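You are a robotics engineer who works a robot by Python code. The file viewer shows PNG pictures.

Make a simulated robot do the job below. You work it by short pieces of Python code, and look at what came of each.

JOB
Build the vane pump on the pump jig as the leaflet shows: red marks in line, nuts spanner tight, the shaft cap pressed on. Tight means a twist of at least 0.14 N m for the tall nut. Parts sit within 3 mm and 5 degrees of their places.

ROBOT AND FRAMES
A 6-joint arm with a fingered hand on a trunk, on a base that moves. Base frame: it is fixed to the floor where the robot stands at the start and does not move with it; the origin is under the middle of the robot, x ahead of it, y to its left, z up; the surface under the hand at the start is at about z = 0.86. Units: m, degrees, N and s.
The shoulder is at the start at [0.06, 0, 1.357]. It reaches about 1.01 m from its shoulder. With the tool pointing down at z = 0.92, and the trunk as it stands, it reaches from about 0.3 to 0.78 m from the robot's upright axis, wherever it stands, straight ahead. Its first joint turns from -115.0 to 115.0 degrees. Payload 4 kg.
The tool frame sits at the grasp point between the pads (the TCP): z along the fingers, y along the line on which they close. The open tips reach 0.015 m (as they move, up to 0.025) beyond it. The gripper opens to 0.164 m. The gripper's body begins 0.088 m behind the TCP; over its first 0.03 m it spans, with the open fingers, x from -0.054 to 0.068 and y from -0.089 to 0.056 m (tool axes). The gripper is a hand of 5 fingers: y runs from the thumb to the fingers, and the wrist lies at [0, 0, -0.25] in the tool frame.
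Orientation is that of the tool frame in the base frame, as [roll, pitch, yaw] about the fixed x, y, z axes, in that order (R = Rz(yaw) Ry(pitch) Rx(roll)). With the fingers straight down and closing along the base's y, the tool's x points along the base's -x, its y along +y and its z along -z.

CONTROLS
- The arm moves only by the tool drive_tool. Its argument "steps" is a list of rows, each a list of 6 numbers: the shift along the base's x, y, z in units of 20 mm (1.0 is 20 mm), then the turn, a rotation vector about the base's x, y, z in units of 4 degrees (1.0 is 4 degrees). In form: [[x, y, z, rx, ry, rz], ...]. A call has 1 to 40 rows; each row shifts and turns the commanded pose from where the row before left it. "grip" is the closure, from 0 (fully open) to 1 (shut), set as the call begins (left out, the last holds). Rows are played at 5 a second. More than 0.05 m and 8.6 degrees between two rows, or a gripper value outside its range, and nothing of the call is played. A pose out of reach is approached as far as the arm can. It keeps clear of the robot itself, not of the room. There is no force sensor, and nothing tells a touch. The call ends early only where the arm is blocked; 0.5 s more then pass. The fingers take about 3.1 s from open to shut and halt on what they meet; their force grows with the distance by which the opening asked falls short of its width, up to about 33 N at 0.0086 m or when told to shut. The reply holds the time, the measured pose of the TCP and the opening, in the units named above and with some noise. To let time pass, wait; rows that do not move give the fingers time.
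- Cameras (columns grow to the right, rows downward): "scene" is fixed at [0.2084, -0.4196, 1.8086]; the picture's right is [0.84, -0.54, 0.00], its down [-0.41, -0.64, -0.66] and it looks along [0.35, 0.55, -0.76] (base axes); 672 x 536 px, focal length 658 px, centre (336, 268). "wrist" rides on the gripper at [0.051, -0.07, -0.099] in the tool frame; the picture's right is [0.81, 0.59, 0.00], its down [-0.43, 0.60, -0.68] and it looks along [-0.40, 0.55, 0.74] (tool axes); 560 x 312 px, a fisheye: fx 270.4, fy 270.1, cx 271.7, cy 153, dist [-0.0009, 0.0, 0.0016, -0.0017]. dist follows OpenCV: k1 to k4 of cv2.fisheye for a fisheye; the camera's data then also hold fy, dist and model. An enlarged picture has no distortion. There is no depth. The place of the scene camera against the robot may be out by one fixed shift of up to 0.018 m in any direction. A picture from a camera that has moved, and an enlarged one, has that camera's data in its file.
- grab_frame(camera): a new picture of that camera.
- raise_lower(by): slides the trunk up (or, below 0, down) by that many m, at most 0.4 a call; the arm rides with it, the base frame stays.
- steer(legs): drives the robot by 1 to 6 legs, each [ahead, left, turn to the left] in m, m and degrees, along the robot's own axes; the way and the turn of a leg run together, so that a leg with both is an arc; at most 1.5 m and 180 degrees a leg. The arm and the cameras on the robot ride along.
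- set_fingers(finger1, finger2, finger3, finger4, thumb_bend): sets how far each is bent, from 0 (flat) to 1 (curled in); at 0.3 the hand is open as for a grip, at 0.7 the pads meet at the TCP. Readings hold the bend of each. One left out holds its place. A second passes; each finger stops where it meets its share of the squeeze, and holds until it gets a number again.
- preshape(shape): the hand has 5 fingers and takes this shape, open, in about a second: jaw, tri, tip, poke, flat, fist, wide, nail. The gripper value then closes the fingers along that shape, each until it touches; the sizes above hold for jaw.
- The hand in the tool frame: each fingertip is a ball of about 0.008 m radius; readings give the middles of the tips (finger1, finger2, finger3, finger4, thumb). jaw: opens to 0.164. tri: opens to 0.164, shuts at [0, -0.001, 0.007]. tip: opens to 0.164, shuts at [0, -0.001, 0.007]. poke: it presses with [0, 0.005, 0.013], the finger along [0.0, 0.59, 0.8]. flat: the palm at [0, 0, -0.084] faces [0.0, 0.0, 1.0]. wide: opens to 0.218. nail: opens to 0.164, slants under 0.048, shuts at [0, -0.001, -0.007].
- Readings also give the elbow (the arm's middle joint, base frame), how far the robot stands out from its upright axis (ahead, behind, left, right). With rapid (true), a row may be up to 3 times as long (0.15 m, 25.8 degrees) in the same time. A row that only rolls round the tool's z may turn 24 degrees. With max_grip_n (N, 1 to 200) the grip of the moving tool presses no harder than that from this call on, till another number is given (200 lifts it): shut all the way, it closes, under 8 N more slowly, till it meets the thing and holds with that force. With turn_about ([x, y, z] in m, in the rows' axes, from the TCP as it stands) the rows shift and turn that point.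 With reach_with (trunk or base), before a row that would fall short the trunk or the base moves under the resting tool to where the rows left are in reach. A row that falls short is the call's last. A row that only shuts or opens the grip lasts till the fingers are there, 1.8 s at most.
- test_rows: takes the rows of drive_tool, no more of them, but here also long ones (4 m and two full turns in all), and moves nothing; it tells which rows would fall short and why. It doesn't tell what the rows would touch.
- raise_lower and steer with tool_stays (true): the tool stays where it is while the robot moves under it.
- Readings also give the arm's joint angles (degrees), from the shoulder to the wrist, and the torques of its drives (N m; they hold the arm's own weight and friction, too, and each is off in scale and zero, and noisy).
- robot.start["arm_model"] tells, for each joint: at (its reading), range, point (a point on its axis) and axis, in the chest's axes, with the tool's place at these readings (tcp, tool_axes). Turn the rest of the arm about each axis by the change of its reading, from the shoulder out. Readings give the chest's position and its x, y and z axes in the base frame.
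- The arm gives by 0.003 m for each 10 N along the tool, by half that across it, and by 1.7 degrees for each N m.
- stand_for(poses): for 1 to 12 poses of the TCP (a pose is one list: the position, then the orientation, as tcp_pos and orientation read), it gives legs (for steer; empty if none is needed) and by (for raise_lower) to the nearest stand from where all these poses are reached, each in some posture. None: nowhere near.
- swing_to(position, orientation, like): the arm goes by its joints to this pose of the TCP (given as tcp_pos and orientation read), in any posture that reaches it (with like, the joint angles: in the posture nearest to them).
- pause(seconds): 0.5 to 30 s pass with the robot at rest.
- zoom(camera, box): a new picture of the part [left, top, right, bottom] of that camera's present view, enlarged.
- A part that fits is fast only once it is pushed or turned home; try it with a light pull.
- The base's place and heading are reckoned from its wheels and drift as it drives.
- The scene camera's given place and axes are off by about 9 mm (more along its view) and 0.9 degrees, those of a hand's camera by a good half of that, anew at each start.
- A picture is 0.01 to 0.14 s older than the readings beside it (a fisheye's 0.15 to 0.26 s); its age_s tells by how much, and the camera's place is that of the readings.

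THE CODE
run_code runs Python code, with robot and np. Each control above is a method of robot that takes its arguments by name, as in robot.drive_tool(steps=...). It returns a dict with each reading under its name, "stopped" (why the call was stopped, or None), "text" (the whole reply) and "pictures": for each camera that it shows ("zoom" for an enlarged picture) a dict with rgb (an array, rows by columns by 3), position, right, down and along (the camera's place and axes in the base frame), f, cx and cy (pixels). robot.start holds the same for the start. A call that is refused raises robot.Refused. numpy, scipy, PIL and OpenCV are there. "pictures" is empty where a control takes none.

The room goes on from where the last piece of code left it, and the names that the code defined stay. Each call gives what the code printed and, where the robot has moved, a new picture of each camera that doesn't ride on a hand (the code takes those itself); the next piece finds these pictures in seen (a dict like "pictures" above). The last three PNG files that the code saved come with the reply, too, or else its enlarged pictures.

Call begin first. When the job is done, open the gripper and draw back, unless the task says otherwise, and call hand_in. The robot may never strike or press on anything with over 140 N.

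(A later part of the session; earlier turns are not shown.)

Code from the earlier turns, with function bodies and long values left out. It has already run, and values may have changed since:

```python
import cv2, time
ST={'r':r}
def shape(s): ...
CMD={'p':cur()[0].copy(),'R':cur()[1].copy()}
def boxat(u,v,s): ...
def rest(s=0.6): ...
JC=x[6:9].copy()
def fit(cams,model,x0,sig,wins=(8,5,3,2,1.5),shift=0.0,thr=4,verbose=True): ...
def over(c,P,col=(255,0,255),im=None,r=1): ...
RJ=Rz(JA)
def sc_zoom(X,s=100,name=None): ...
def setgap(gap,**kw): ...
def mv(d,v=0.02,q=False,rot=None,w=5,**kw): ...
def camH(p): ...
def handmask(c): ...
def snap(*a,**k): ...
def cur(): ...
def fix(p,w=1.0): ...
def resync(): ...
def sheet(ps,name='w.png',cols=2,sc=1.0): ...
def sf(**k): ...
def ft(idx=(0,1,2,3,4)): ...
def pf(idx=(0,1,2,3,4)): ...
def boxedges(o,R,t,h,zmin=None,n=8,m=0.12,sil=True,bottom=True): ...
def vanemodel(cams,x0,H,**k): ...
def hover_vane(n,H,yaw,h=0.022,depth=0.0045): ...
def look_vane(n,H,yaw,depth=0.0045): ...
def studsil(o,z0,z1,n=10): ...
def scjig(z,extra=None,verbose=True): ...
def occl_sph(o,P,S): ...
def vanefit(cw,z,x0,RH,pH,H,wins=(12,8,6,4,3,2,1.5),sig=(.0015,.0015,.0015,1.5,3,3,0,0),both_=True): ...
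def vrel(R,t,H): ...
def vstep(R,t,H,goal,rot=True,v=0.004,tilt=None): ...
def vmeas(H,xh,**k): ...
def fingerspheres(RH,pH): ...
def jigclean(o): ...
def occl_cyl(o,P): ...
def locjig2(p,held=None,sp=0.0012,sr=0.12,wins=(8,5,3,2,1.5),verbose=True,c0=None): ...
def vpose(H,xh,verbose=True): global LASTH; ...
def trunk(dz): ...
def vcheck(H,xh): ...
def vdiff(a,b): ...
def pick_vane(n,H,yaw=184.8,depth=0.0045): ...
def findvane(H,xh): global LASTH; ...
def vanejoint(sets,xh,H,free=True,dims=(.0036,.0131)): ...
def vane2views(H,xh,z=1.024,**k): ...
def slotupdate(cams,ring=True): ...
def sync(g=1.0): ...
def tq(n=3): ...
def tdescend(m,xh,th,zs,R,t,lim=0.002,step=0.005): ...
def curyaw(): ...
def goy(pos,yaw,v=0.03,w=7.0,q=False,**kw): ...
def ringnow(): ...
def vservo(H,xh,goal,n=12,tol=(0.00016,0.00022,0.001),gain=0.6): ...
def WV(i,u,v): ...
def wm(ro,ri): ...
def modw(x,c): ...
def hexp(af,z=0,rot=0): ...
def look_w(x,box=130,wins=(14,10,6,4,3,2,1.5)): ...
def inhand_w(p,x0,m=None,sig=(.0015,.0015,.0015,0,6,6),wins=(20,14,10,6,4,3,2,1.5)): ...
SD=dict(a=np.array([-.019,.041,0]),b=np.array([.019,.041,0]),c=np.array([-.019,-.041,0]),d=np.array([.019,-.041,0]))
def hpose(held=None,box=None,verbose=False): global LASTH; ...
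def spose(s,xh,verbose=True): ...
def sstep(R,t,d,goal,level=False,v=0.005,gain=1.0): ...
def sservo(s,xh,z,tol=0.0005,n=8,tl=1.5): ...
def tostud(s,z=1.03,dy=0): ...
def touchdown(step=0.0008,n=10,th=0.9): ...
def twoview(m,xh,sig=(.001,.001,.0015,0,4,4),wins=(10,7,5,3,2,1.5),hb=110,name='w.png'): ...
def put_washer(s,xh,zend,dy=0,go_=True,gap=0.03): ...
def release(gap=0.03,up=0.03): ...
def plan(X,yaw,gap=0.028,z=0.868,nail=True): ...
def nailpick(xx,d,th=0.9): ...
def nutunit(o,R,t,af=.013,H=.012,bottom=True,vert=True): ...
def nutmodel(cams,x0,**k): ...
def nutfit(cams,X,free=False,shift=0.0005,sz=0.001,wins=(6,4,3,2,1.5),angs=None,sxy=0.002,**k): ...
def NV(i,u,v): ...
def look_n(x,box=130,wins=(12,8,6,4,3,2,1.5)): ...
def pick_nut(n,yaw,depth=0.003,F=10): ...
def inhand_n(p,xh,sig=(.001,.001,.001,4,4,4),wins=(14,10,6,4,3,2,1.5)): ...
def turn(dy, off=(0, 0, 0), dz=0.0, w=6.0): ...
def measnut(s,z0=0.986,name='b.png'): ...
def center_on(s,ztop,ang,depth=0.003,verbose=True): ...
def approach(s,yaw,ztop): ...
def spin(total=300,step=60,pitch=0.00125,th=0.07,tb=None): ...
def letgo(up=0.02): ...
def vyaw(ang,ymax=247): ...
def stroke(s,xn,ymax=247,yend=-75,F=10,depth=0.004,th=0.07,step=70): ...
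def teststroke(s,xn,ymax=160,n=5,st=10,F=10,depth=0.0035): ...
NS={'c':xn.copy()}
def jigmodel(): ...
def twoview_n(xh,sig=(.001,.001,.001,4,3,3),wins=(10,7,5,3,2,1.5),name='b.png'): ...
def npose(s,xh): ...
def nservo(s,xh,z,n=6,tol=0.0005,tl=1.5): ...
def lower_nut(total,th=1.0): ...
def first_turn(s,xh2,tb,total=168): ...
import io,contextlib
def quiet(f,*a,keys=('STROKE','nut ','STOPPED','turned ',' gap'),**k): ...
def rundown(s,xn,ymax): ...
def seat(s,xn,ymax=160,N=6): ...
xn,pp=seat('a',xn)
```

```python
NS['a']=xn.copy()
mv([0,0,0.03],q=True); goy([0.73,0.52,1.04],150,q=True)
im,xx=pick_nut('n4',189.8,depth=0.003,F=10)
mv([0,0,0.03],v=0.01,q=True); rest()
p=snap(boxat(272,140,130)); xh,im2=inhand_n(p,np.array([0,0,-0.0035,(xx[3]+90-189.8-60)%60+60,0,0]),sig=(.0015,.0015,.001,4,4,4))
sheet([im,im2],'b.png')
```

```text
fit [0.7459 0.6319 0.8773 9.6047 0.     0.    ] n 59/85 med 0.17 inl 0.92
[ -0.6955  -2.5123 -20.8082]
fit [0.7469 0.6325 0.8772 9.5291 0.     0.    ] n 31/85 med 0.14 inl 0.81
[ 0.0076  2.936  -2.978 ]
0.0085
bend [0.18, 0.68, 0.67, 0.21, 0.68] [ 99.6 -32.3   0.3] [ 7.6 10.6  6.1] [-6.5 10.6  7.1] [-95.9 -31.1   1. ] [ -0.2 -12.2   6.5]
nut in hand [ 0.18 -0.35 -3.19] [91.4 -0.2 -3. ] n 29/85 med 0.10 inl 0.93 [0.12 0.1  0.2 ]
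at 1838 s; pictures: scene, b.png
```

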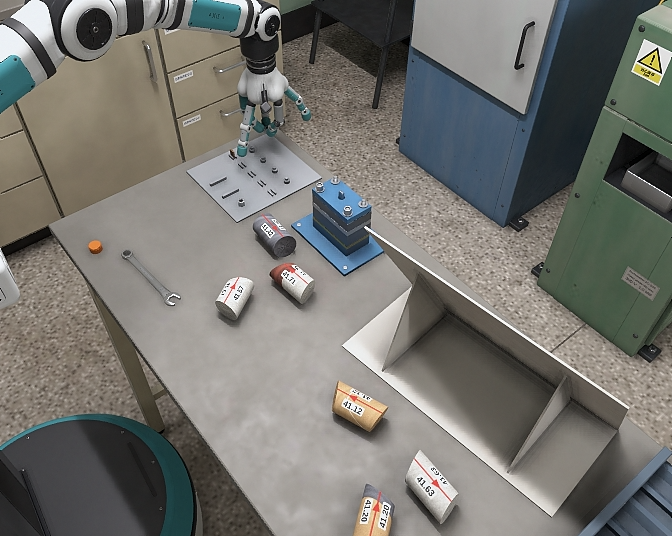

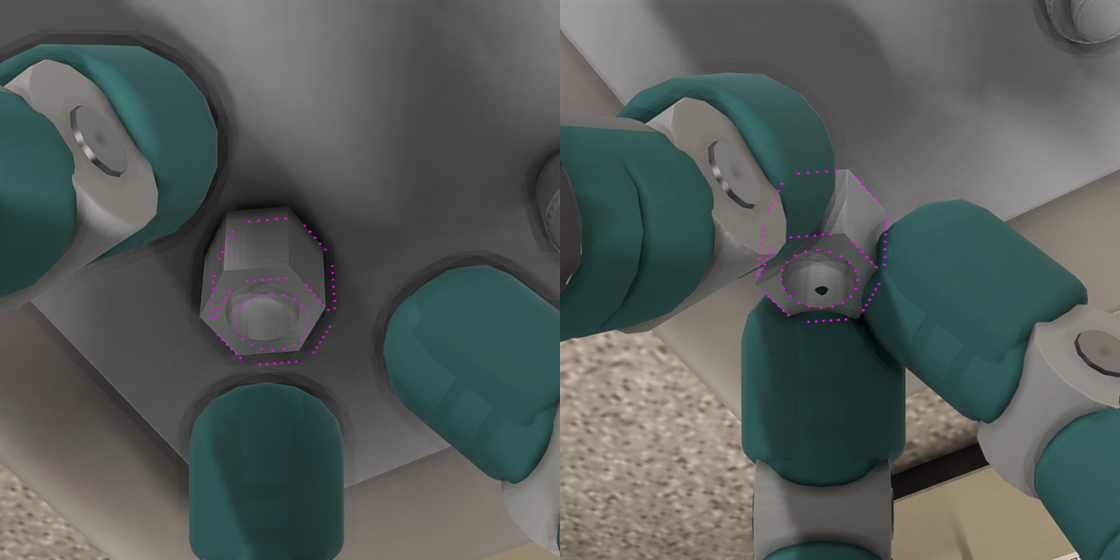

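```python
def bring(s,xh,yaw=98):
    X=JC+RJ@SD[s]; mv([0,0,1.03-CMD['p'][2]],q=True)
    goy([X[0],X[1],1.03],yaw,q=True); goy([X[0],X[1],1.012],yaw,v=0.01,q=True)
    sf(finger1=0,finger4=0); sf(finger1=0,finger4=0)
    xh=twoview_n(xh); xh,R,t,d,a=nservo(s,xh,0.006,n=2); return nservo(s,xh,0.003,n=7)
xh,R,t,d,a=bring('b',xh,95)
```

```text
two views [ 0.83 -0.57 -3.06] [98.1  2.9 -1.8] n 77/170 med 0.21 inl 0.78 [0.3  0.31 0.33] [0.3 0.2 0.1]
two views [ 0.91 -0.61 -3.  ] [98.1  3.  -1.8] n 78/170 med 0.20 inl 0.81 [0.3  0.31 0.33] [0.3 0.2 0.1]
  bottom at b [-0.36  1.81 16.28] tilt [1.7 3.1]
two views [ 0.95 -0.68 -2.99] [98.1  3.1 -1.8] n 82/170 med 0.22 inl 0.88 [0.3  0.31 0.33] [0.4 0.2 0.1]
  bottom at b [-0.47 -0.29  6.59] tilt [-0.2  0. ]
two views [ 0.97 -0.68 -2.96] [98.2  2.9 -1.7] n 79/170 med 0.23 inl 0.90 [0.3  0.31 0.33] [0.4 0.2 0.1]
  bottom at b [-0.39 -0.29  6.61] tilt [-0.2 -0.2]
two views [ 1.05 -0.79 -3.07] [98.1  2.9 -1.8] n 79/170 med 0.25 inl 0.80 [0.3  0.31 0.33] [0.4 0.2 0.1]
  bottom at b [0.77 0.56 2.33] tilt [-0.2 -0.2]
two views [ 0.84 -0.66 -3.01] [98.3  3.  -1.8] n 80/170 med 0.22 inl 0.84 [0.3  0.31 0.33] [0.4 0.2 0.1]
  bottom at b [-0.16  0.01  3.1 ] tilt [-0.2  0.1]
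at 1852 s; pictures: scene, b.png
```

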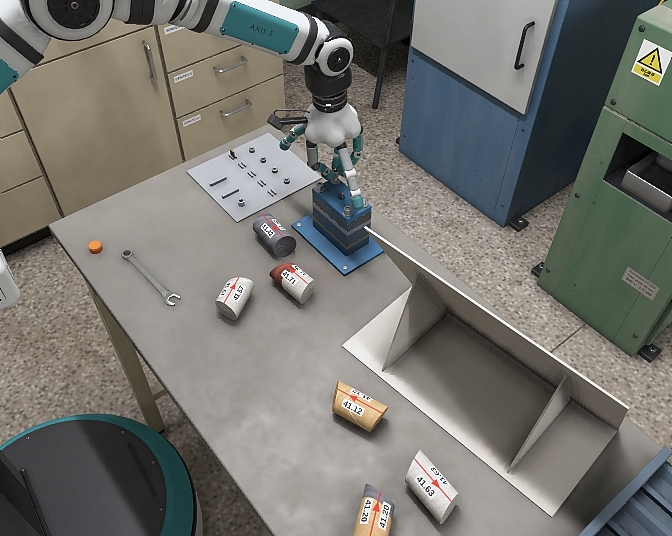

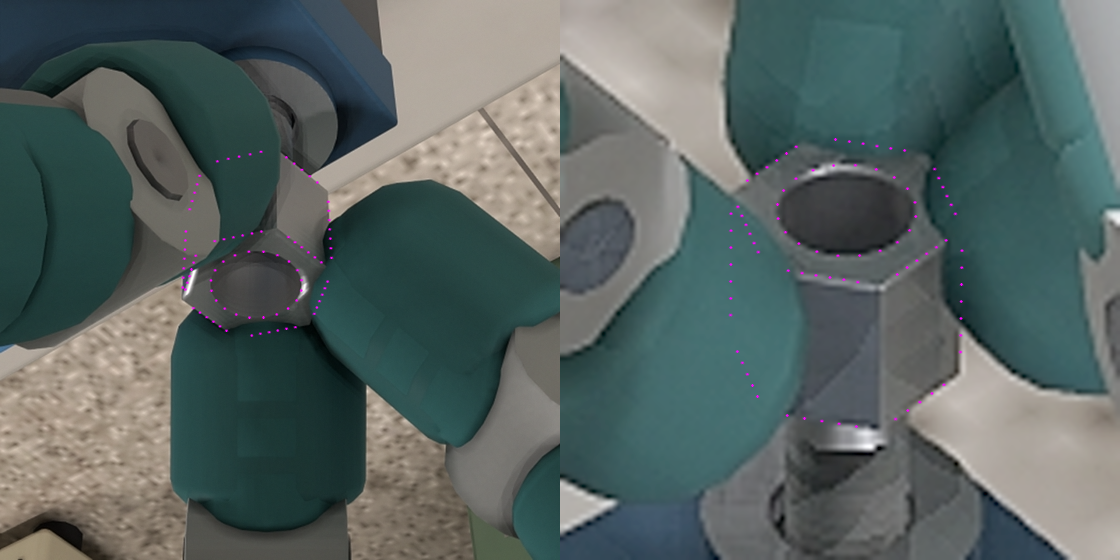

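```python
tb=lower_nut(d[2]+0.0075)
xh2,R,t,d,a=npose('b',xh)
if d[2]<-0.005:
    xn=quiet(first_turn,'b',xh2,tb,total=165,keys=('yaw','nut '))
```

```text
dz 1.5 [-0.11  0.01  0.13  0.01  0.02  0.01 -0.01]
  dz 3.0 [-0.02  0.05  0.14 -0.05  0.   -0.01 -0.02]
  dz 4.5 [ 0.05  0.01  0.02  0.12  0.04  0.   -0.02]
  dz 6.0 [-0.18 -0.27  0.06  0.05  0.02 -0.05  0.  ]
  dz 7.5 [-0.45  0.18  0.1   0.19  0.1   0.09 -0.03]
  dz 8.3 [-0.52 -0.07  0.08 -0.44  0.12 -0.23  0.  ]
  dz 9.1 [-0.94  1.54  0.1   1.1   0.21  0.1  -0.02]
two views [ 1.06 -1.09 -2.76] [97.8  3.  -2.2] n 80/170 med 0.22 inl 0.79 [0.3  0.31 0.33] [0.4 0.2 0.1]
  bottom at b [-0.15  0.21 -5.56] tilt [0. 0.]
  yaw 40 [ 0.12  1.01  0.07  0.36 -0.04 -0.29  0.  ]
  yaw -15 [ 0.24 -0.39  0.07  0.9  -0.06  0.77  0.02]
  yaw -70 [-1.24 -0.67  0.07  0.23  0.42  0.34 -0.02]
nut b [ 0.   -0.    5.89] ang 5.3 hand off [-0.7  0.4 -1.1]
at 1888 s; pictures: scene, b.png
```

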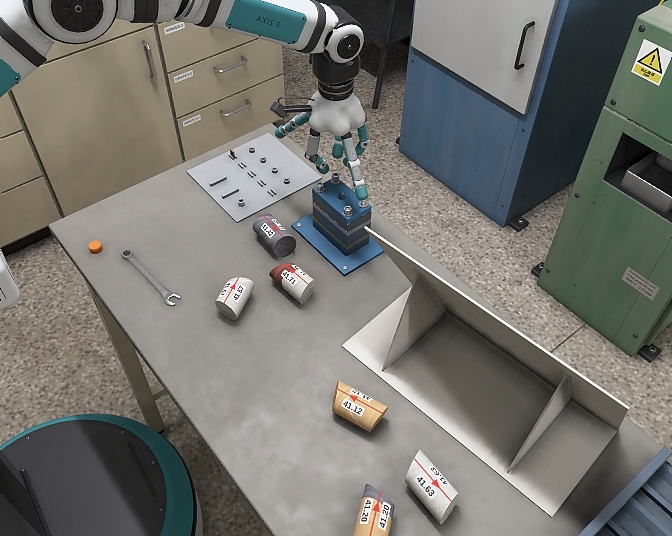

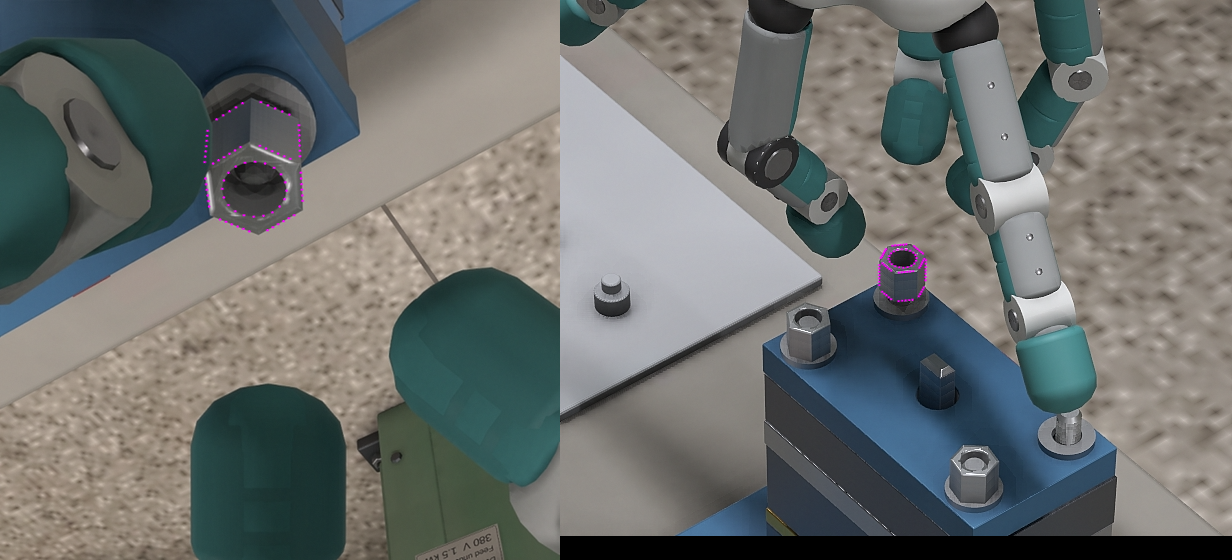

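```python
def approach(s,yaw,ztop):
    X=JC+RJ@SD[s]
    if CMD['p'][2]<1.012: mv([0,0,1.015-CMD['p'][2]],v=0.01,q=True)
    goy([X[0],X[1],1.015],yaw,q=True,w=8); setgap(0.028); goy([X[0],X[1],ztop+0.013],yaw,v=0.008,q=True)
def letgo(up=0.02):
    sf(finger2=0.62,finger3=0.61,thumb_bend=0.62); rest(); trunk(ST['dz']); ST['dz']=0; mv([0,0,up],v=0.01,q=True); shape('tri'); setgap(0.034)
def rundown(s,xn,ymax,zs=0.0014):
    for k in range(6):
        rem=(xn[2]-JC[2]-zs)/0.00125*360
        y=vyaw(xn[3],ymax); tot=y+75
        if rem<110: break
        ye=max(-75,y-rem+20); dep=0.004 if xn[2]-JC[2]>0.0045 else 0.0025
        xn,pp=quiet(stroke,s,xn,ymax=ymax,yend=ye,th=0.1,depth=dep,keys=('STROKE','nut ','STOPPED',' gap'))
    print('remaining deg',round(rem)); return xn
xn=rundown('b',xn,212)
```

```text
gap 0.0098 [0.17, 0.68, 0.68, 0.07, 0.67]
nut b [ 0.05 -0.    4.88] ang 3.8 hand off [-0.3  1.8 -0.6]
 STROKE 260 sank 1.01 lag 18.8
 gap 0.0107 [0.0, 0.68, 0.68, 0.08, 0.67]
nut b [-0.01 -0.03  4.1 ] ang 0.8 hand off [-1.1  0.1  0.4]
 STROKE 259 sank 0.78 lag 15.8
 gap 0.0083 [0.13, 0.68, 0.67, 0.18, 0.68]
nut b [-0.02 -0.18  3.23] ang 2.1 hand off [-0.2  1.5 -0.5]
 STROKE 256 sank 0.87 lag 17.1
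 gap 0.0096 [0.0, 0.68, 0.67, 0.22, 0.68]
nut b [ 0.04 -0.05  2.41] ang 3.0 hand off [-0.8  0.8 -1.6]
 STROKE 257 sank 0.82 lag 18.0
 gap 0.0087 [0.01, 0.68, 0.67, 0.06, 0.67]
nut b [ 0.01 -0.08  1.62] ang 5.5 hand off [-0.7  0.8 -0.6]
 STROKE 258 sank 0.79 lag 20.5
remaining deg 64
at 2078 s; pictures: scene, b.png
```

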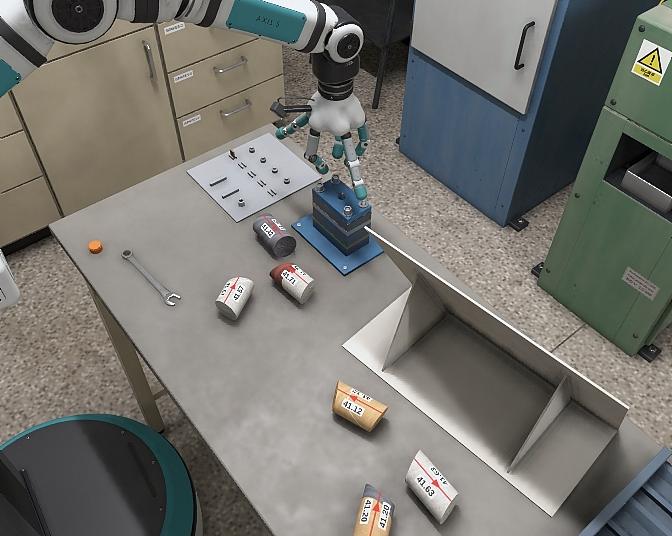

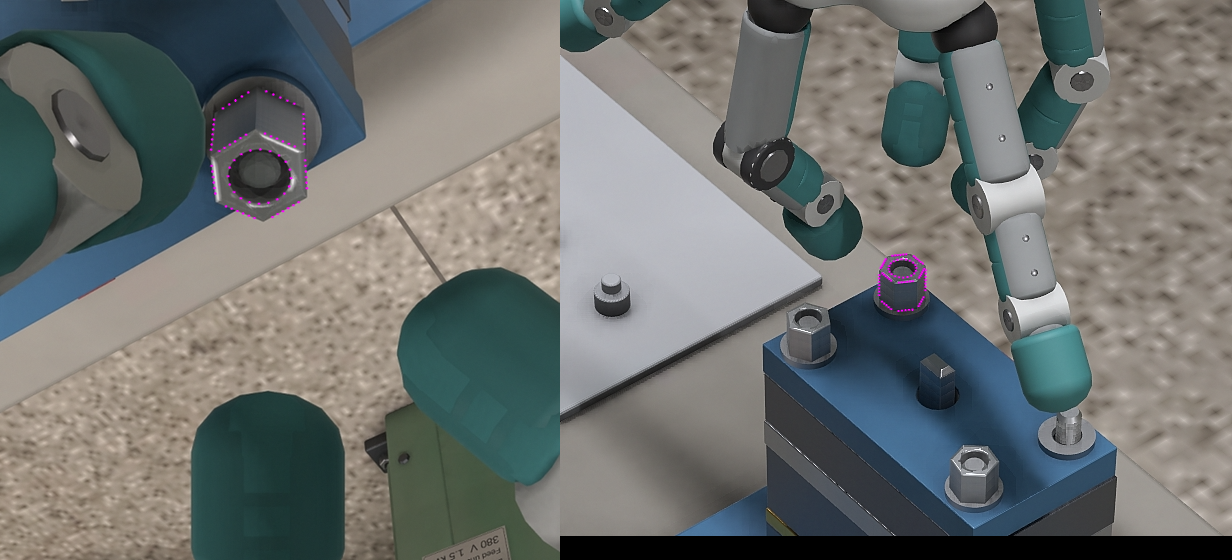

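```python
def seat(s,xn,ymax=160,N=5):
    for k in range(N):
        a0=xn[3]; xn,pp=quiet(teststroke,s,xn,ymax=ymax,n=3,st=22,depth=0.003,keys=('nut ',))
        tn=-((xn[3]-a0+56)%60-56); print('   followed %.1f'%tn)
        if tn<36: break
    return xn,pp
xn,pp=seat('b',xn,70); sheet(pp,'a.png',cols=4,sc=0.7)
```

```text
nut b [ 0.01 -0.19  1.5 ] ang 37.6 hand off [-0.4  1.1  0.1]
   followed 27.9
at 2111 s; pictures: scene, b.png, a.png
```

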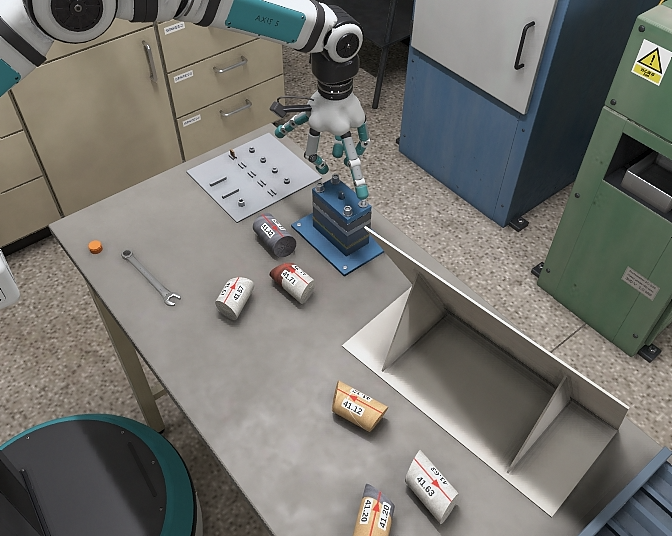

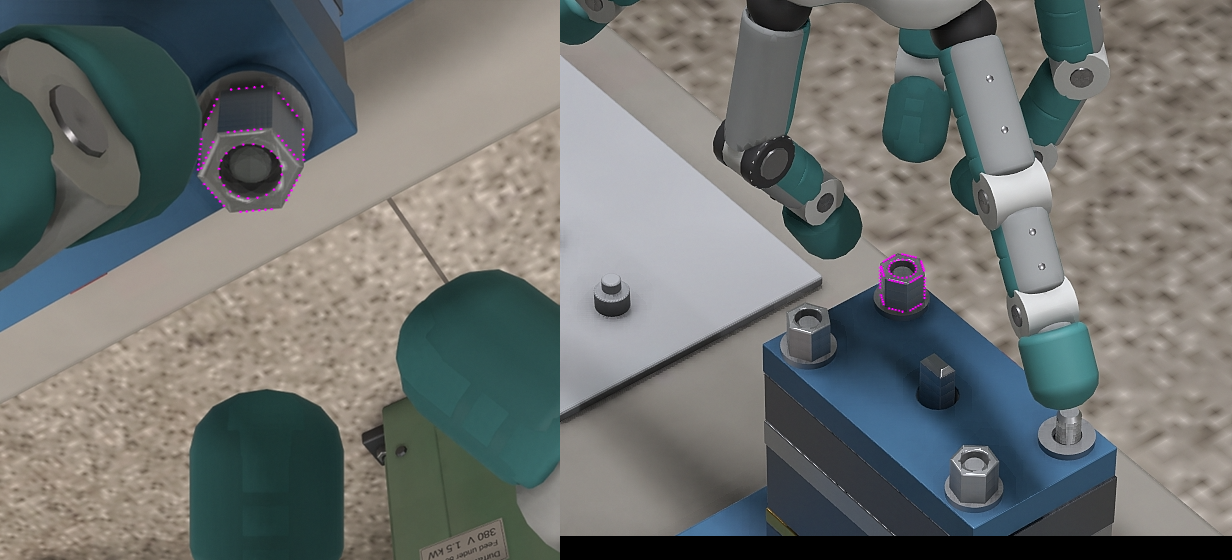

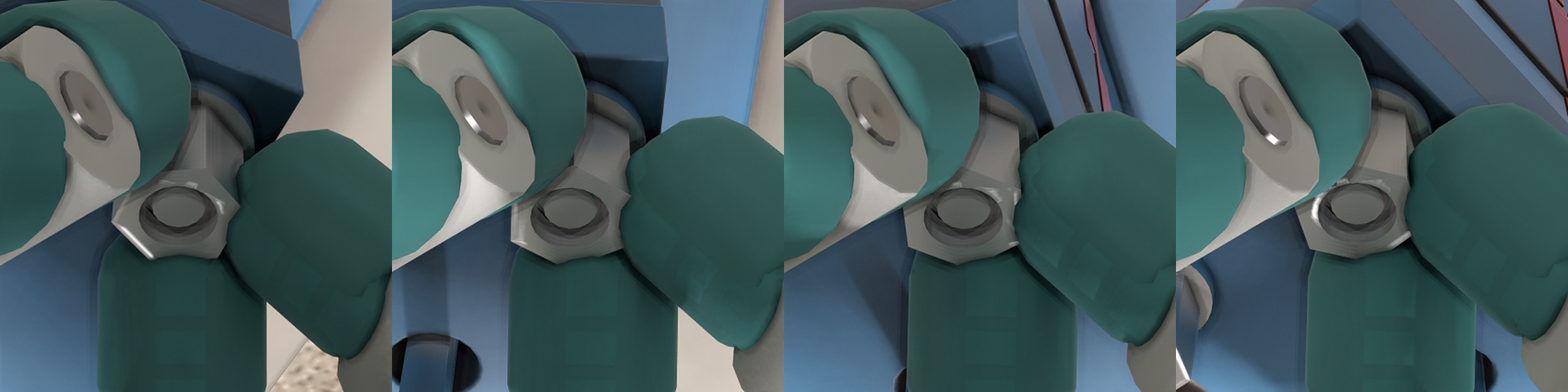

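```python
NS['b']=xn.copy()
mv([0,0,0.03],q=True); goy([0.62,0.50,1.04],34.9,q=True)
im,xx=pick_nut('n1',34.9,depth=0.003,F=10)
mv([0,0,0.03],v=0.01,q=True); rest()
p=snap(boxat(272,140,130)); xh,im2=inhand_n(p,np.array([0,0,-0.0035,(xx[3]+90-34.9-60)%60+60,0,0]),sig=(.0015,.0015,.001,4,4,4))
sheet([im,im2],'b.png')
```

```text
fit [ 0.6051  0.5003  0.8774 34.8373  0.      0.    ] n 77/85 med 0.10 inl 0.97
[  0.8189   1.5743 -22.2142]
fit [ 0.6049  0.4994  0.8775 34.7892  0.      0.    ] n 81/85 med 0.11 inl 0.99
[-0.0477 -1.1164 -0.532 ]
0.0072
bend [0.17, 0.67, 0.68, 0.23, 0.68] [ 98.6 -33.5   0.5] [ 7.8 11.6  7.2] [-7.1  9.9  6.8] [-93.9 -30.8   3.3] [  0.2 -11.9   7.4]
nut in hand [-0.54 -0.28 -2.78] [88.6  0.5  6.5] n 19/85 med 0.27 inl 0.63 [0.31 0.22 0.5 ]
at 2128 s; pictures: scene, b.png
```

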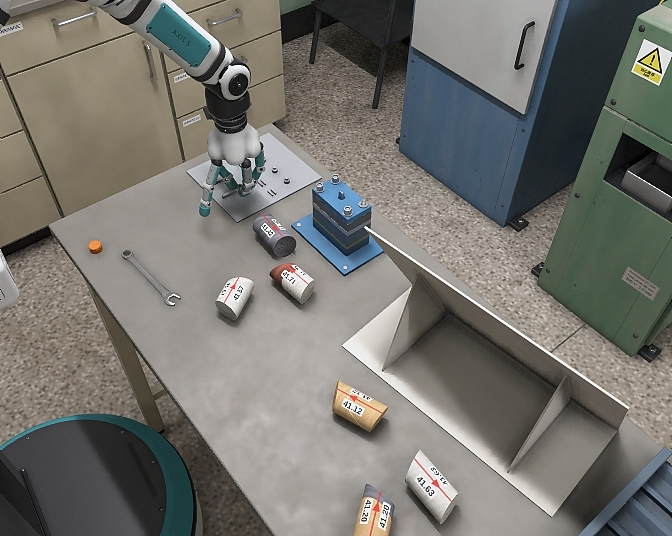

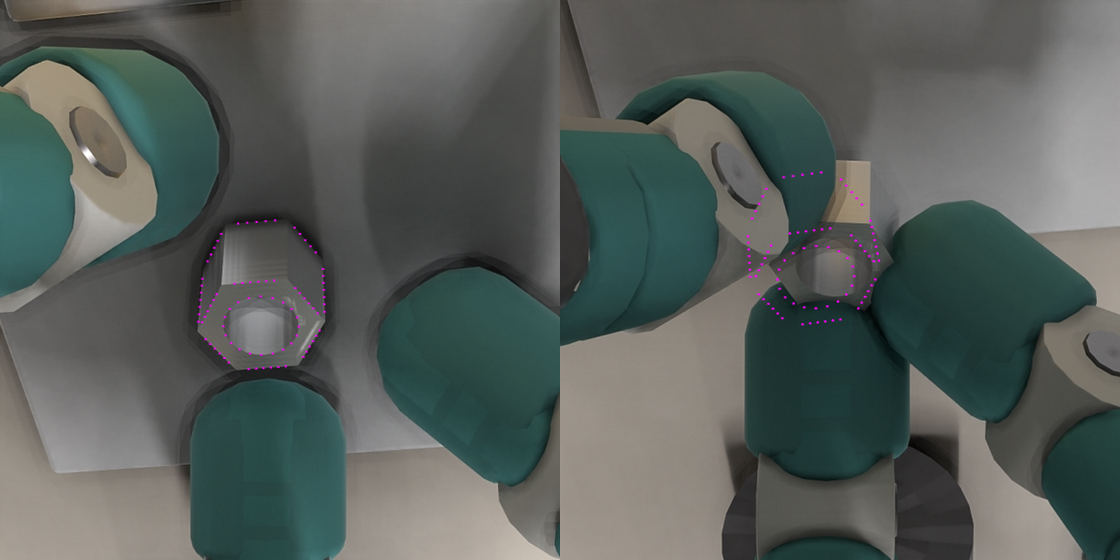

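```python
def inhand_best(p):
    c=camH(p); best=None
    for ang in [75,82,90,98,106]:
        for dx,dy,dz in [(0,0,-3.2),(0,1,-4),(-1,0,-4.5),(0,1.5,-3.2)]:
            x0=np.array([dx/1000,dy/1000,dz/1000,ang,0,0]); mod=nutmodel([c],x0)
            x,inf=fit([c],mod,x0,(.001,.001,.001,4,4,4),wins=(10,6,4,3,2,1.5),thr=3,verbose=False); sc=inf['n']*inf['inl']
            if best is None or sc>best[0]: best=(sc,x,inf,mod)
    sc,x,inf,mod=best; print('nut in hand',(x[:3]*1000).round(2),x[3:].round(1),inf['n'],inf['inl']); return x,over(c,mod(x,c)[0],r=0.7)
xh,im2=inhand_best(p); sheet([im2],'b.png')
```

```text
nut in hand [ 0.01  1.9  -3.6 ] [82.1  0.1 -1.8] 32 0.96875
at 2128 s; pictures: b.png
```

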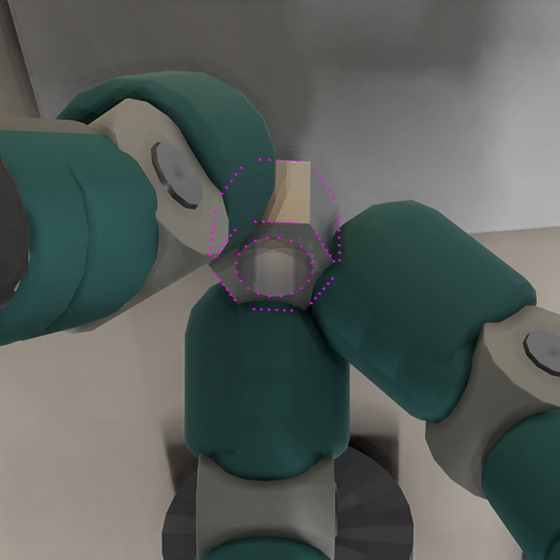

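```python
mv([0,0,-0.030],v=0.01,q=True); rest(2.0); print(ST['r']['tcp_pos'])
xh,im=inhand_n(snap(boxat(272,140,130)),xh)
sf(finger1=0,finger4=0); sf(finger1=0,finger4=0); rest(1)
xh,im2=inhand_n(snap(boxat(272,140,130)),xh); rest(4)
xh,im3=inhand_n(snap(boxat(272,140,130)),xh); pf()
sheet([im,im2,im3],'b.png',cols=3)
```

```text
[0.6046, 0.5015, 0.889]
nut in hand [-0.05  1.97 -3.5 ] [82.2  0.2 -1.7] n 36/85 med 0.07 inl 0.97 [0.1  0.08 0.17]
nut in hand [-0.32  2.08 -3.51] [82.6 -0.5 -1.3] n 34/85 med 0.11 inl 1.00 [0.11 0.08 0.17]
nut in hand [-0.32  2.08 -3.52] [82.6 -0.5 -1.3] n 35/85 med 0.10 inl 1.00 [0.11 0.08 0.17]
bend [0.11, 0.67, 0.68, 0.11, 0.68] [108.1 -35.3  -7. ] [ 8.3 10.7  6.7] [-7.4  9.2  7.5] [-107.1  -34.8   -5.4] [  0.2 -12.8   7.3]
at 2138 s; pictures: scene, b.png
```

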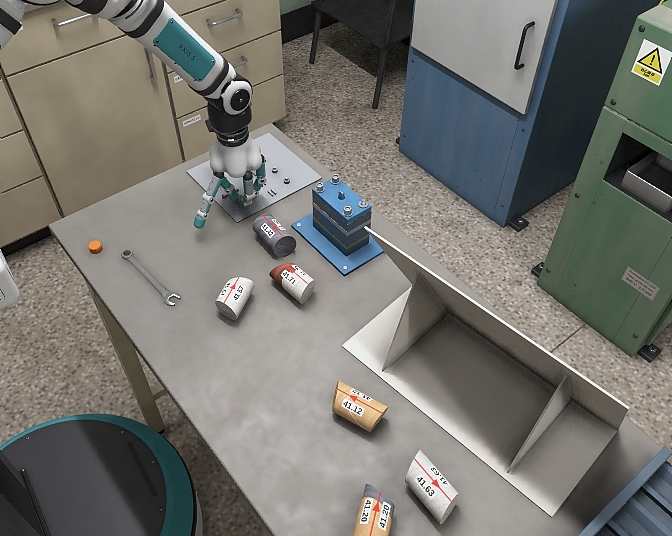

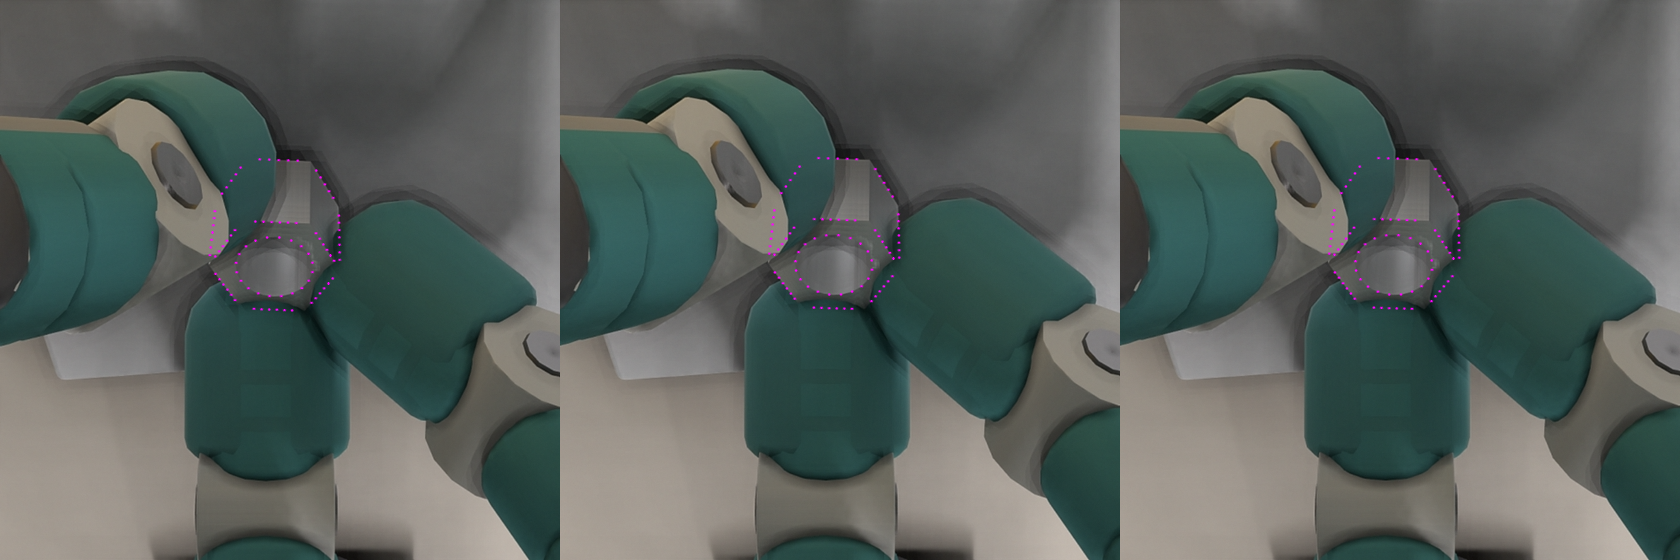

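```python
xh,R,t,d,a=bring('d',xh,90)
```

```text
two views [ 0.05  2.3  -3.35] [81.9 -0.6 -1.1] n 76/165 med 0.17 inl 0.87 [0.3  0.31 0.34] [0.4 0.2 0.1]
two views [ 0.07  2.31 -3.38] [81.9 -0.5 -1. ] n 75/170 med 0.16 inl 0.85 [0.3  0.31 0.34] [0.4 0.2 0.1]
  bottom at d [ 0.63  4.95 15.68] tilt [ 0.8 -1.3]
two views [-0.23  2.43 -3.4 ] [81.8 -0.4 -1.1] n 70/165 med 0.19 inl 0.89 [0.3  0.31 0.34] [0.4 0.2 0.1]
  bottom at d [ 0.18 -0.61  5.78] tilt [0.  0.2]
two views [-0.25  2.43 -3.41] [82.  -0.5 -1. ] n 71/165 med 0.26 inl 0.89 [0.3  0.31 0.34] [0.5 0.2 0.1]
  bottom at d [ 0.13 -0.62  5.77] tilt [-0.   0.2]
two views [ 0.05  2.45 -3.15] [81.9 -0.6 -1.1] n 70/165 med 0.28 inl 0.74 [0.3  0.31 0.34] [0.4 0.2 0.1]
  bottom at d [-1.32 -0.02  2.55] tilt [-0.1 -0. ]
two views [ 0.09  2.69 -2.83] [81.5 -0.5 -1.2] n 72/165 med 0.22 inl 0.71 [0.31 0.31 0.34] [0.4 0.2 0.1]
  bottom at d [-0.32 -0.5   1.66] tilt [-0.1  0.2]
two views [-0.48  2.99 -2.85] [81.3 -0.5 -1.1] n 63/165 med 0.24 inl 0.83 [0.3  0.31 0.34] [0.4 0.2 0.1]
  bottom at d [-0.19 -0.92  1.6 ] tilt [0.2 0.1]
two views [-0.25  2.44 -3.37] [81.8 -0.5 -1.1] n 72/170 med 0.17 inl 0.89 [0.3  0.31 0.34] [0.4 0.2 0.1]
  bottom at d [0.89 1.59 5.13] tilt [-0.   0.2]
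two views [-0.15  2.14 -3.64] [82.1 -0.5 -1.1] n 70/165 med 0.22 inl 0.86 [0.3  0.31 0.34] [0.5 0.2 0.1]
  bottom at d [-1.09 -0.21  3.7 ] tilt [0.  0.1]
two views [-0.17  2.04 -3.8 ] [82.1 -0.4 -1.1] n 73/165 med 0.24 inl 0.90 [0.3  0.31 0.34] [0.4 0.2 0.1]
  bottom at d [-0.05  0.37  3.21] tilt [0.1 0.3]
at 2156 s; pictures: scene, b.png
```

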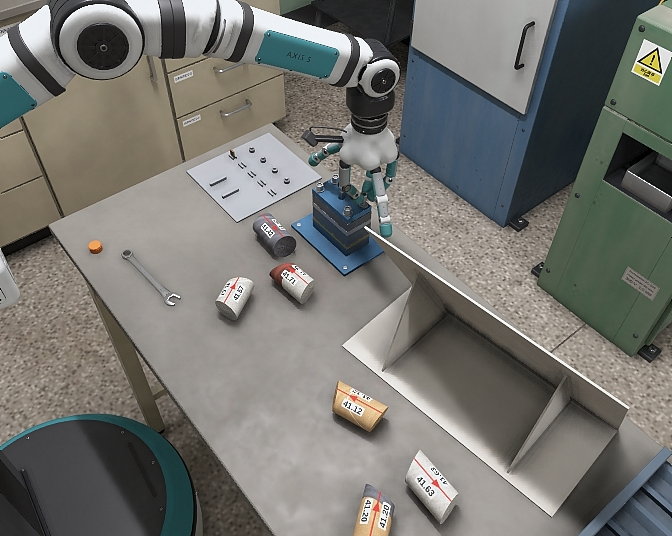

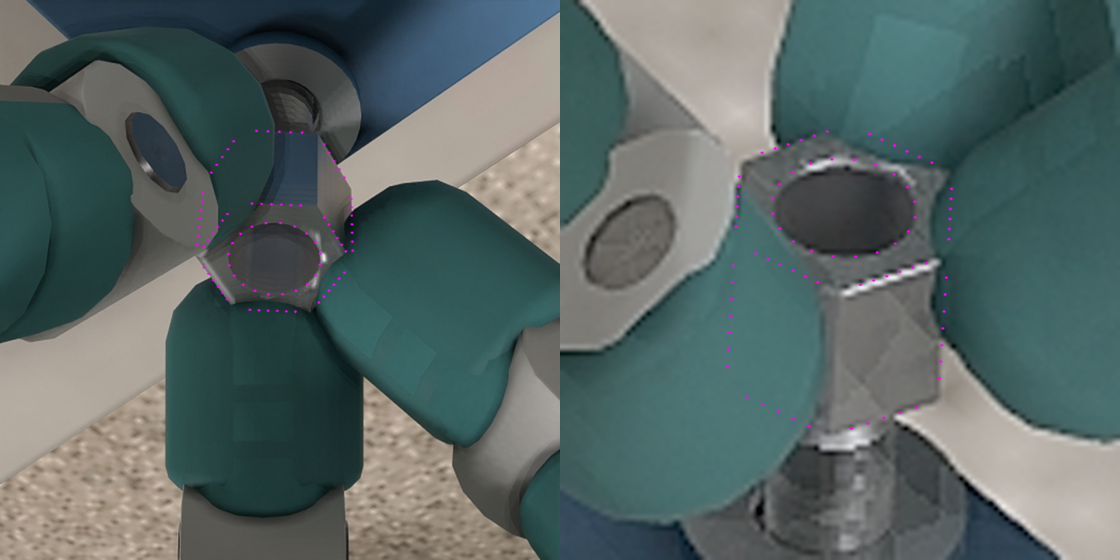

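```python
tb=lower_nut(d[2]+0.0075)
xh2,R,t,d,a=npose('d',xh)
if d[2]<-0.0045:
    xn=quiet(first_turn,'d',xh2,tb,total=160,keys=('yaw','nut '))
```

```text
dz 1.5 [-0.06 -0.22 -0.09  0.06 -0.01 -0.04  0.03]
  dz 3.0 [-0.15 -0.01 -0.04 -0.08  0.   -0.02  0.02]
  dz 4.5 [-0.26  0.05 -0.07 -0.06  0.01 -0.04  0.02]
  dz 6.0 [-0.12 -0.06 -0.08 -0.02  0.01 -0.04  0.  ]
  dz 7.5 [-0.69 -0.59 -0.14  0.04  0.12  0.17  0.02]
  dz 8.3 [-0.33  1.66  0.02  0.86  0.11  0.22  0.02]
two views [-0.03  2.13 -3.45] [82.1 -0.7 -1.1] n 71/165 med 0.28 inl 0.83 [0.3  0.31 0.34] [0.5 0.2 0.1]
  bottom at d [-0.05  0.06 -5.13] tilt [0. 0.]
  yaw 37 [-0.92  0.99  0.08  1.49  0.33  0.62  0.02]
  yaw -17 [-0.09  0.31 -0.09  0.07  0.09 -0.08  0.02]
  yaw -70 [-2.24  0.49 -0.14  0.53  0.73  0.04  0.02]
nut d [ 0.18 -0.42  4.49] ang 44.8 hand off [-1.5 -0.7 -3.7]
at 2189 s; pictures: scene, b.png
```

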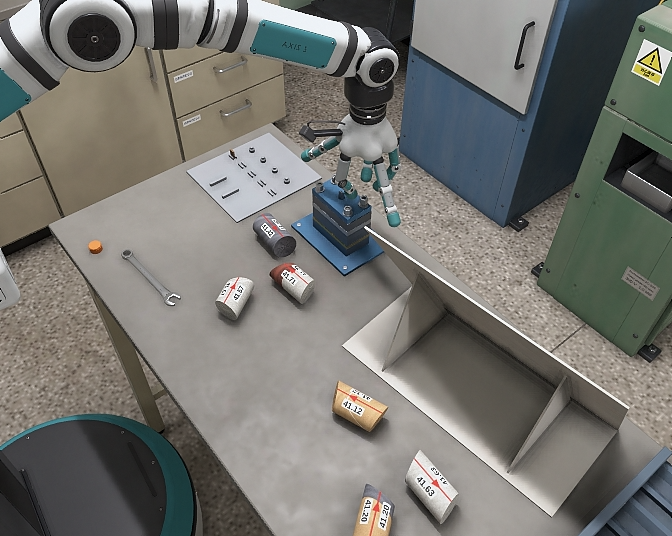

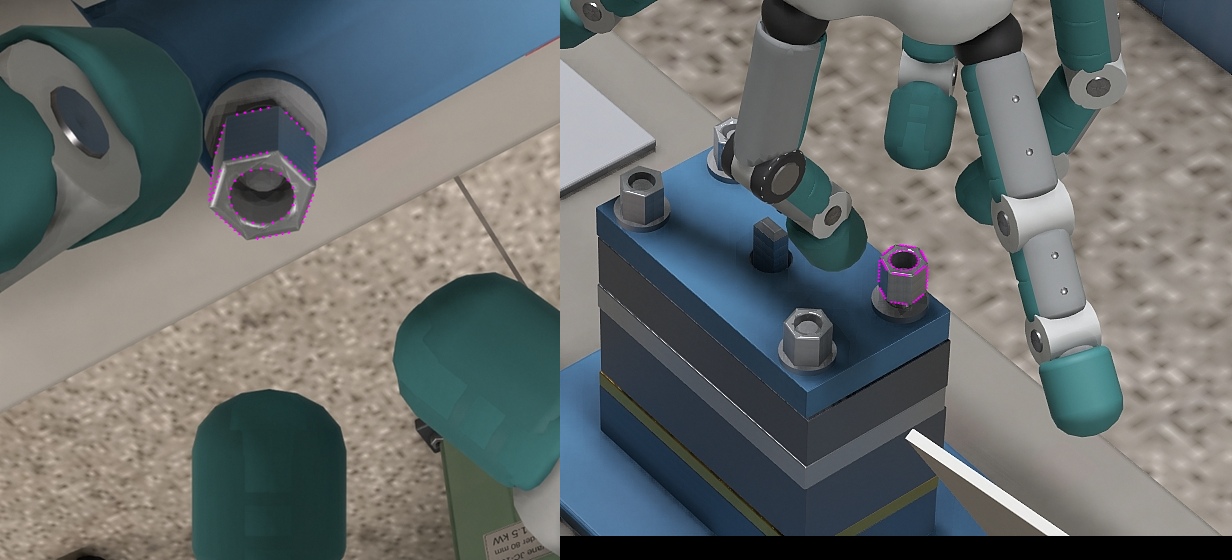

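```python
def measnut(s,z0=0.986,name='b.png'):
    X=JC+RJ@SD[s]; rest()
    z=sc_zoom(X,90); z['hand']=cv2.erode(handmask(z),np.ones((5,5))); best=None
    for zz in [z0-0.002,z0,z0+0.002]:
        x,inf,mod=nutfit([z],np.r_[X[:2],zz],sxy=0.00015,sz=0.002,shift=0,wins=(6,4,3,2,1.5)); sc=inf['n']*inf['inl']
        if best is None or sc>best[0]: best=(sc,x,mod,inf)
    _,x,mod,inf=best
    cw=fix(snap(boxat(272,130,130))); m2=nutmodel([cw],x[:6]); x2,inf2=fit([cw],m2,x[:6],[.002,.002,.001,4,0,0],wins=(14,10,6,4,3,2,1.5),thr=3,verbose=False)
    print('nut',s,((x[:3]-X)*1000).round(2),'ang scene %.1f wrist %.1f'%(x[3]%60,x2[3]%60),'n',inf['n'],inf2['n'],'wrist off',((x2[:3]-x[:3])*1000).round(1))
    sheet([over(cw,m2(x2,cw)[0],r=0.7),over(z,mod(x,z)[0],r=0.5)],name)
    if inf2['n']*inf2['inl']>45: x[3]=x2[3]
    return x
xn=quiet(measnut,'d',0.9865)
xn=rundown('d',xn,247,zs=0.0015)
```

```text
nut d [ 0.07 -0.05  6.29] ang scene 45.1 wrist 44.8 n 85 74 wrist off [ 0.1 -1.3 -0.9]
 gap 0.0082 [0.08, 0.68, 0.68, 0.2, 0.68]
nut d [ 0.07 -0.05  5.31] ang scene 2.0 wrist 2.1 n 83 60 wrist off [-0.4 -0.8  0. ]
 STROKE 300 sank 0.98 lag 17.0
 gap 0.0067 [0.0, 0.67, 0.68, 0.08, 0.68]
nut d [ 0.08 -0.04  4.24] ang scene 53.8 wrist 53.6 n 84 79 wrist off [ 0.7 -2.2 -1. ]
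 STROKE 317 sank 1.08 lag 8.6
 gap 0.0099 [0.09, 0.68, 0.67, 0.09, 0.68]
nut d [ 0.08 -0.05  3.2 ] ang scene 0.9 wrist 59.8 n 83 74 wrist off [ 0.6 -1.  -0.4]
 STROKE 309 sank 1.04 lag 14.8
 gap 0.0088 [0.2, 0.68, 0.67, 0.0, 0.68]
nut d [ 0.08 -0.04  2.19] ang scene 3.8 wrist 3.3 n 83 76 wrist off [-0.1 -0.8 -0. ]
 STROKE 315 sank 1.01 lag 18.3
 gap 0.008 [0.19, 0.67, 0.68, 0.1, 0.68]
nut d [ 0.07 -0.03  2.03] ang scene 0.8 wrist 59.8 n 84 79 wrist off [-0.1 -0.7 -1.8]
 STROKE 179 sank 0.16 lag -4.8
 gap 0.0103 [0.01, 0.68, 0.67, 0.12, 0.67]
nut d [ 0.08 -0.    2.01] ang scene 53.4 wrist 52.4 n 83 76 wrist off [ 1.7 -0.3  0.1]
 STROKE 133 sank 0.02 lag 5.6
remaining deg 153
at 2428 s; pictures: scene, b.png
```

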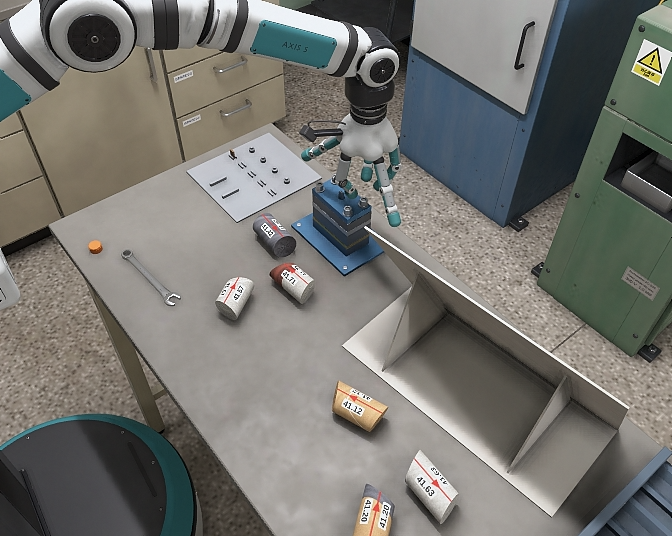

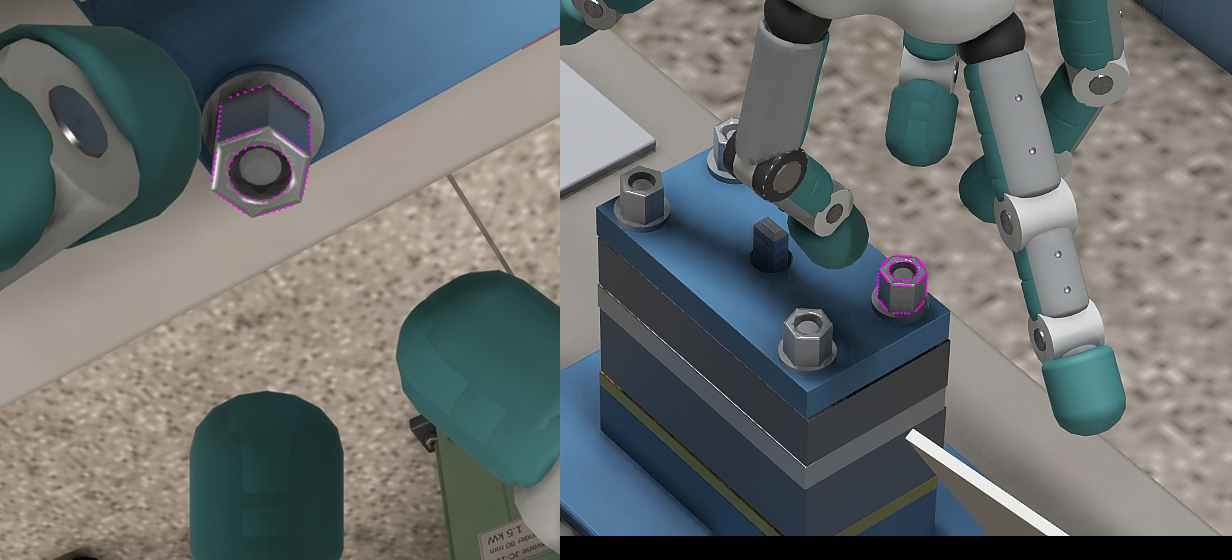

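```python
NS['d']=xn.copy()
mv([0,0,0.04],q=True); goy([0.55,0.45,1.05],60,q=True); setgap(0.10)
def allnuts(name='a.png',which='abcd'):
    rest(); z=sc_zoom(JC+[0,0,-0.005],80); z['hand']=cv2.erode(handmask(z),np.ones((5,5))); P=[]; out={}
    for s in which:
        X=JC+RJ@SD[s]; x,inf,mod=quiet(nutfit,[z],np.r_[X[:2],0.9828],sxy=0.00015,sz=0.001,shift=0,wins=(5,4,3,2,1.5),keys=())
        print('nut',s,((x[:3]-X)*1000).round(2),'ang %.1f'%(x[3]%60),'n',inf['n'],'inl %.2f'%inf['inl']); P.append(mod(x,z)[0]); out[s]=x
    sheet([over(z,np.vstack(P),r=0.4)],name); return out
N0=allnuts()
goy([0.40,0.42,1.0],60,q=True); rest()
c1=fix(snap()); z=sc_zoom(np.array([0.36,0.44,0.865]),100)
sheet([c1,z],'b.png')
```

```text
nut a [-0.04  0.05  1.75] ang 34.2 n 84 inl 0.71
nut b [-0.1   0.08  1.69] ang 37.9 n 81 inl 0.73
nut c [ 0.09 -0.03  1.95] ang 57.2 n 82 inl 0.68
nut d [ 0.07 -0.01  1.88] ang 55.9 n 82 inl 0.71
at 2436 s; pictures: scene, a.png, b.png
```

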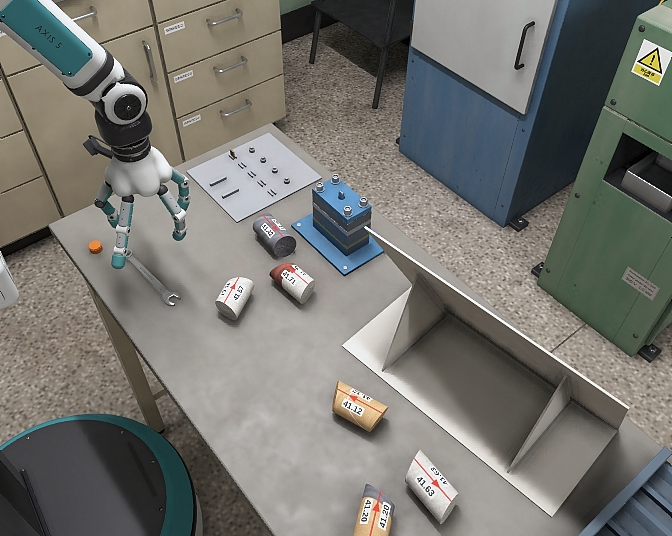

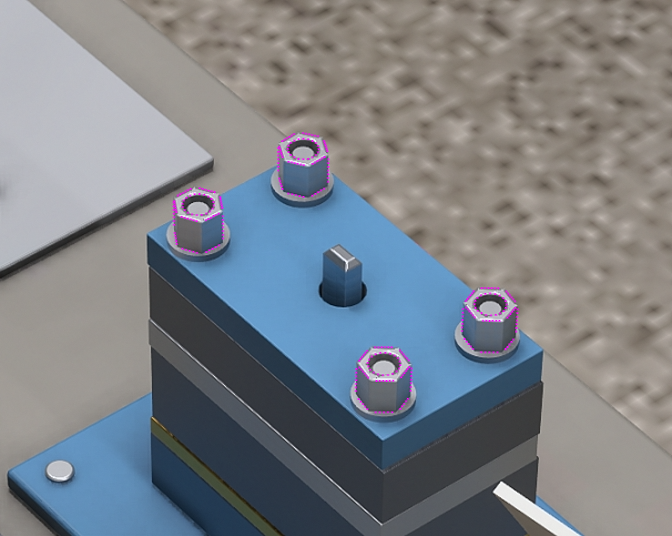

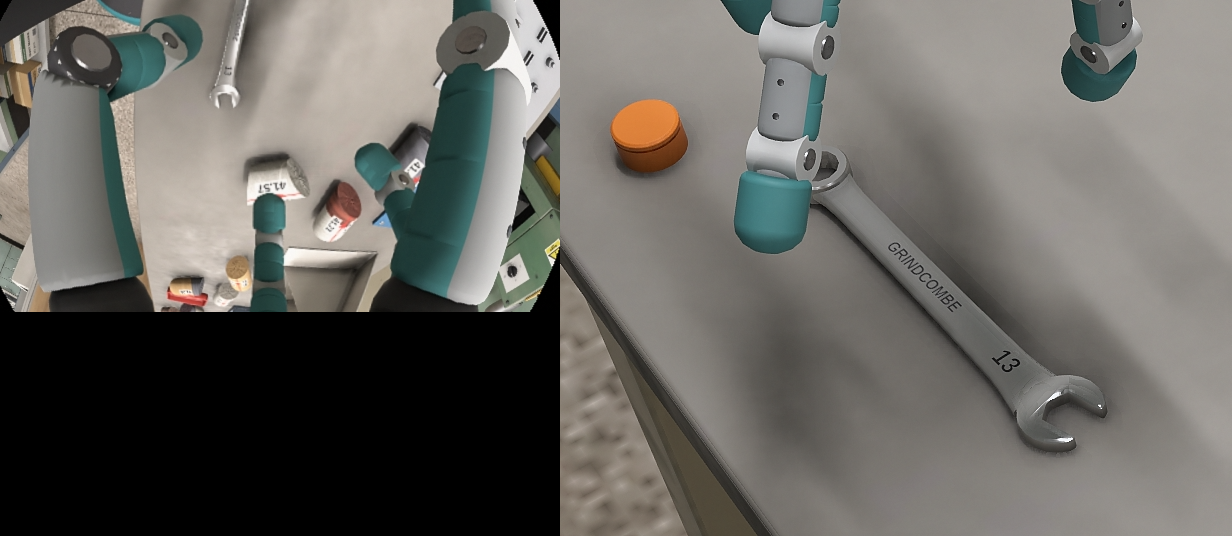

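```python
SPV=[]
goy([0.385,0.36,0.92],60,q=True); rest(); SPV.append(fix(snap(boxat(272,110,160))))
goy([0.385,0.35,0.92],150,q=True); rest(); SPV.append(fix(snap(boxat(272,110,160))))
goy([0.385,0.42,0.97],150,q=True)
goy([0.36,0.49,0.93],150,q=True); rest(); SPV.append(fix(snap(boxat(272,110,160))))
goy([0.36,0.49,0.93],60,q=True); rest(); SPV.append(fix(snap(boxat(272,110,160))))
sheet(SPV,'b.png')
```

```text
at 2448 s; pictures: scene, b.png
```

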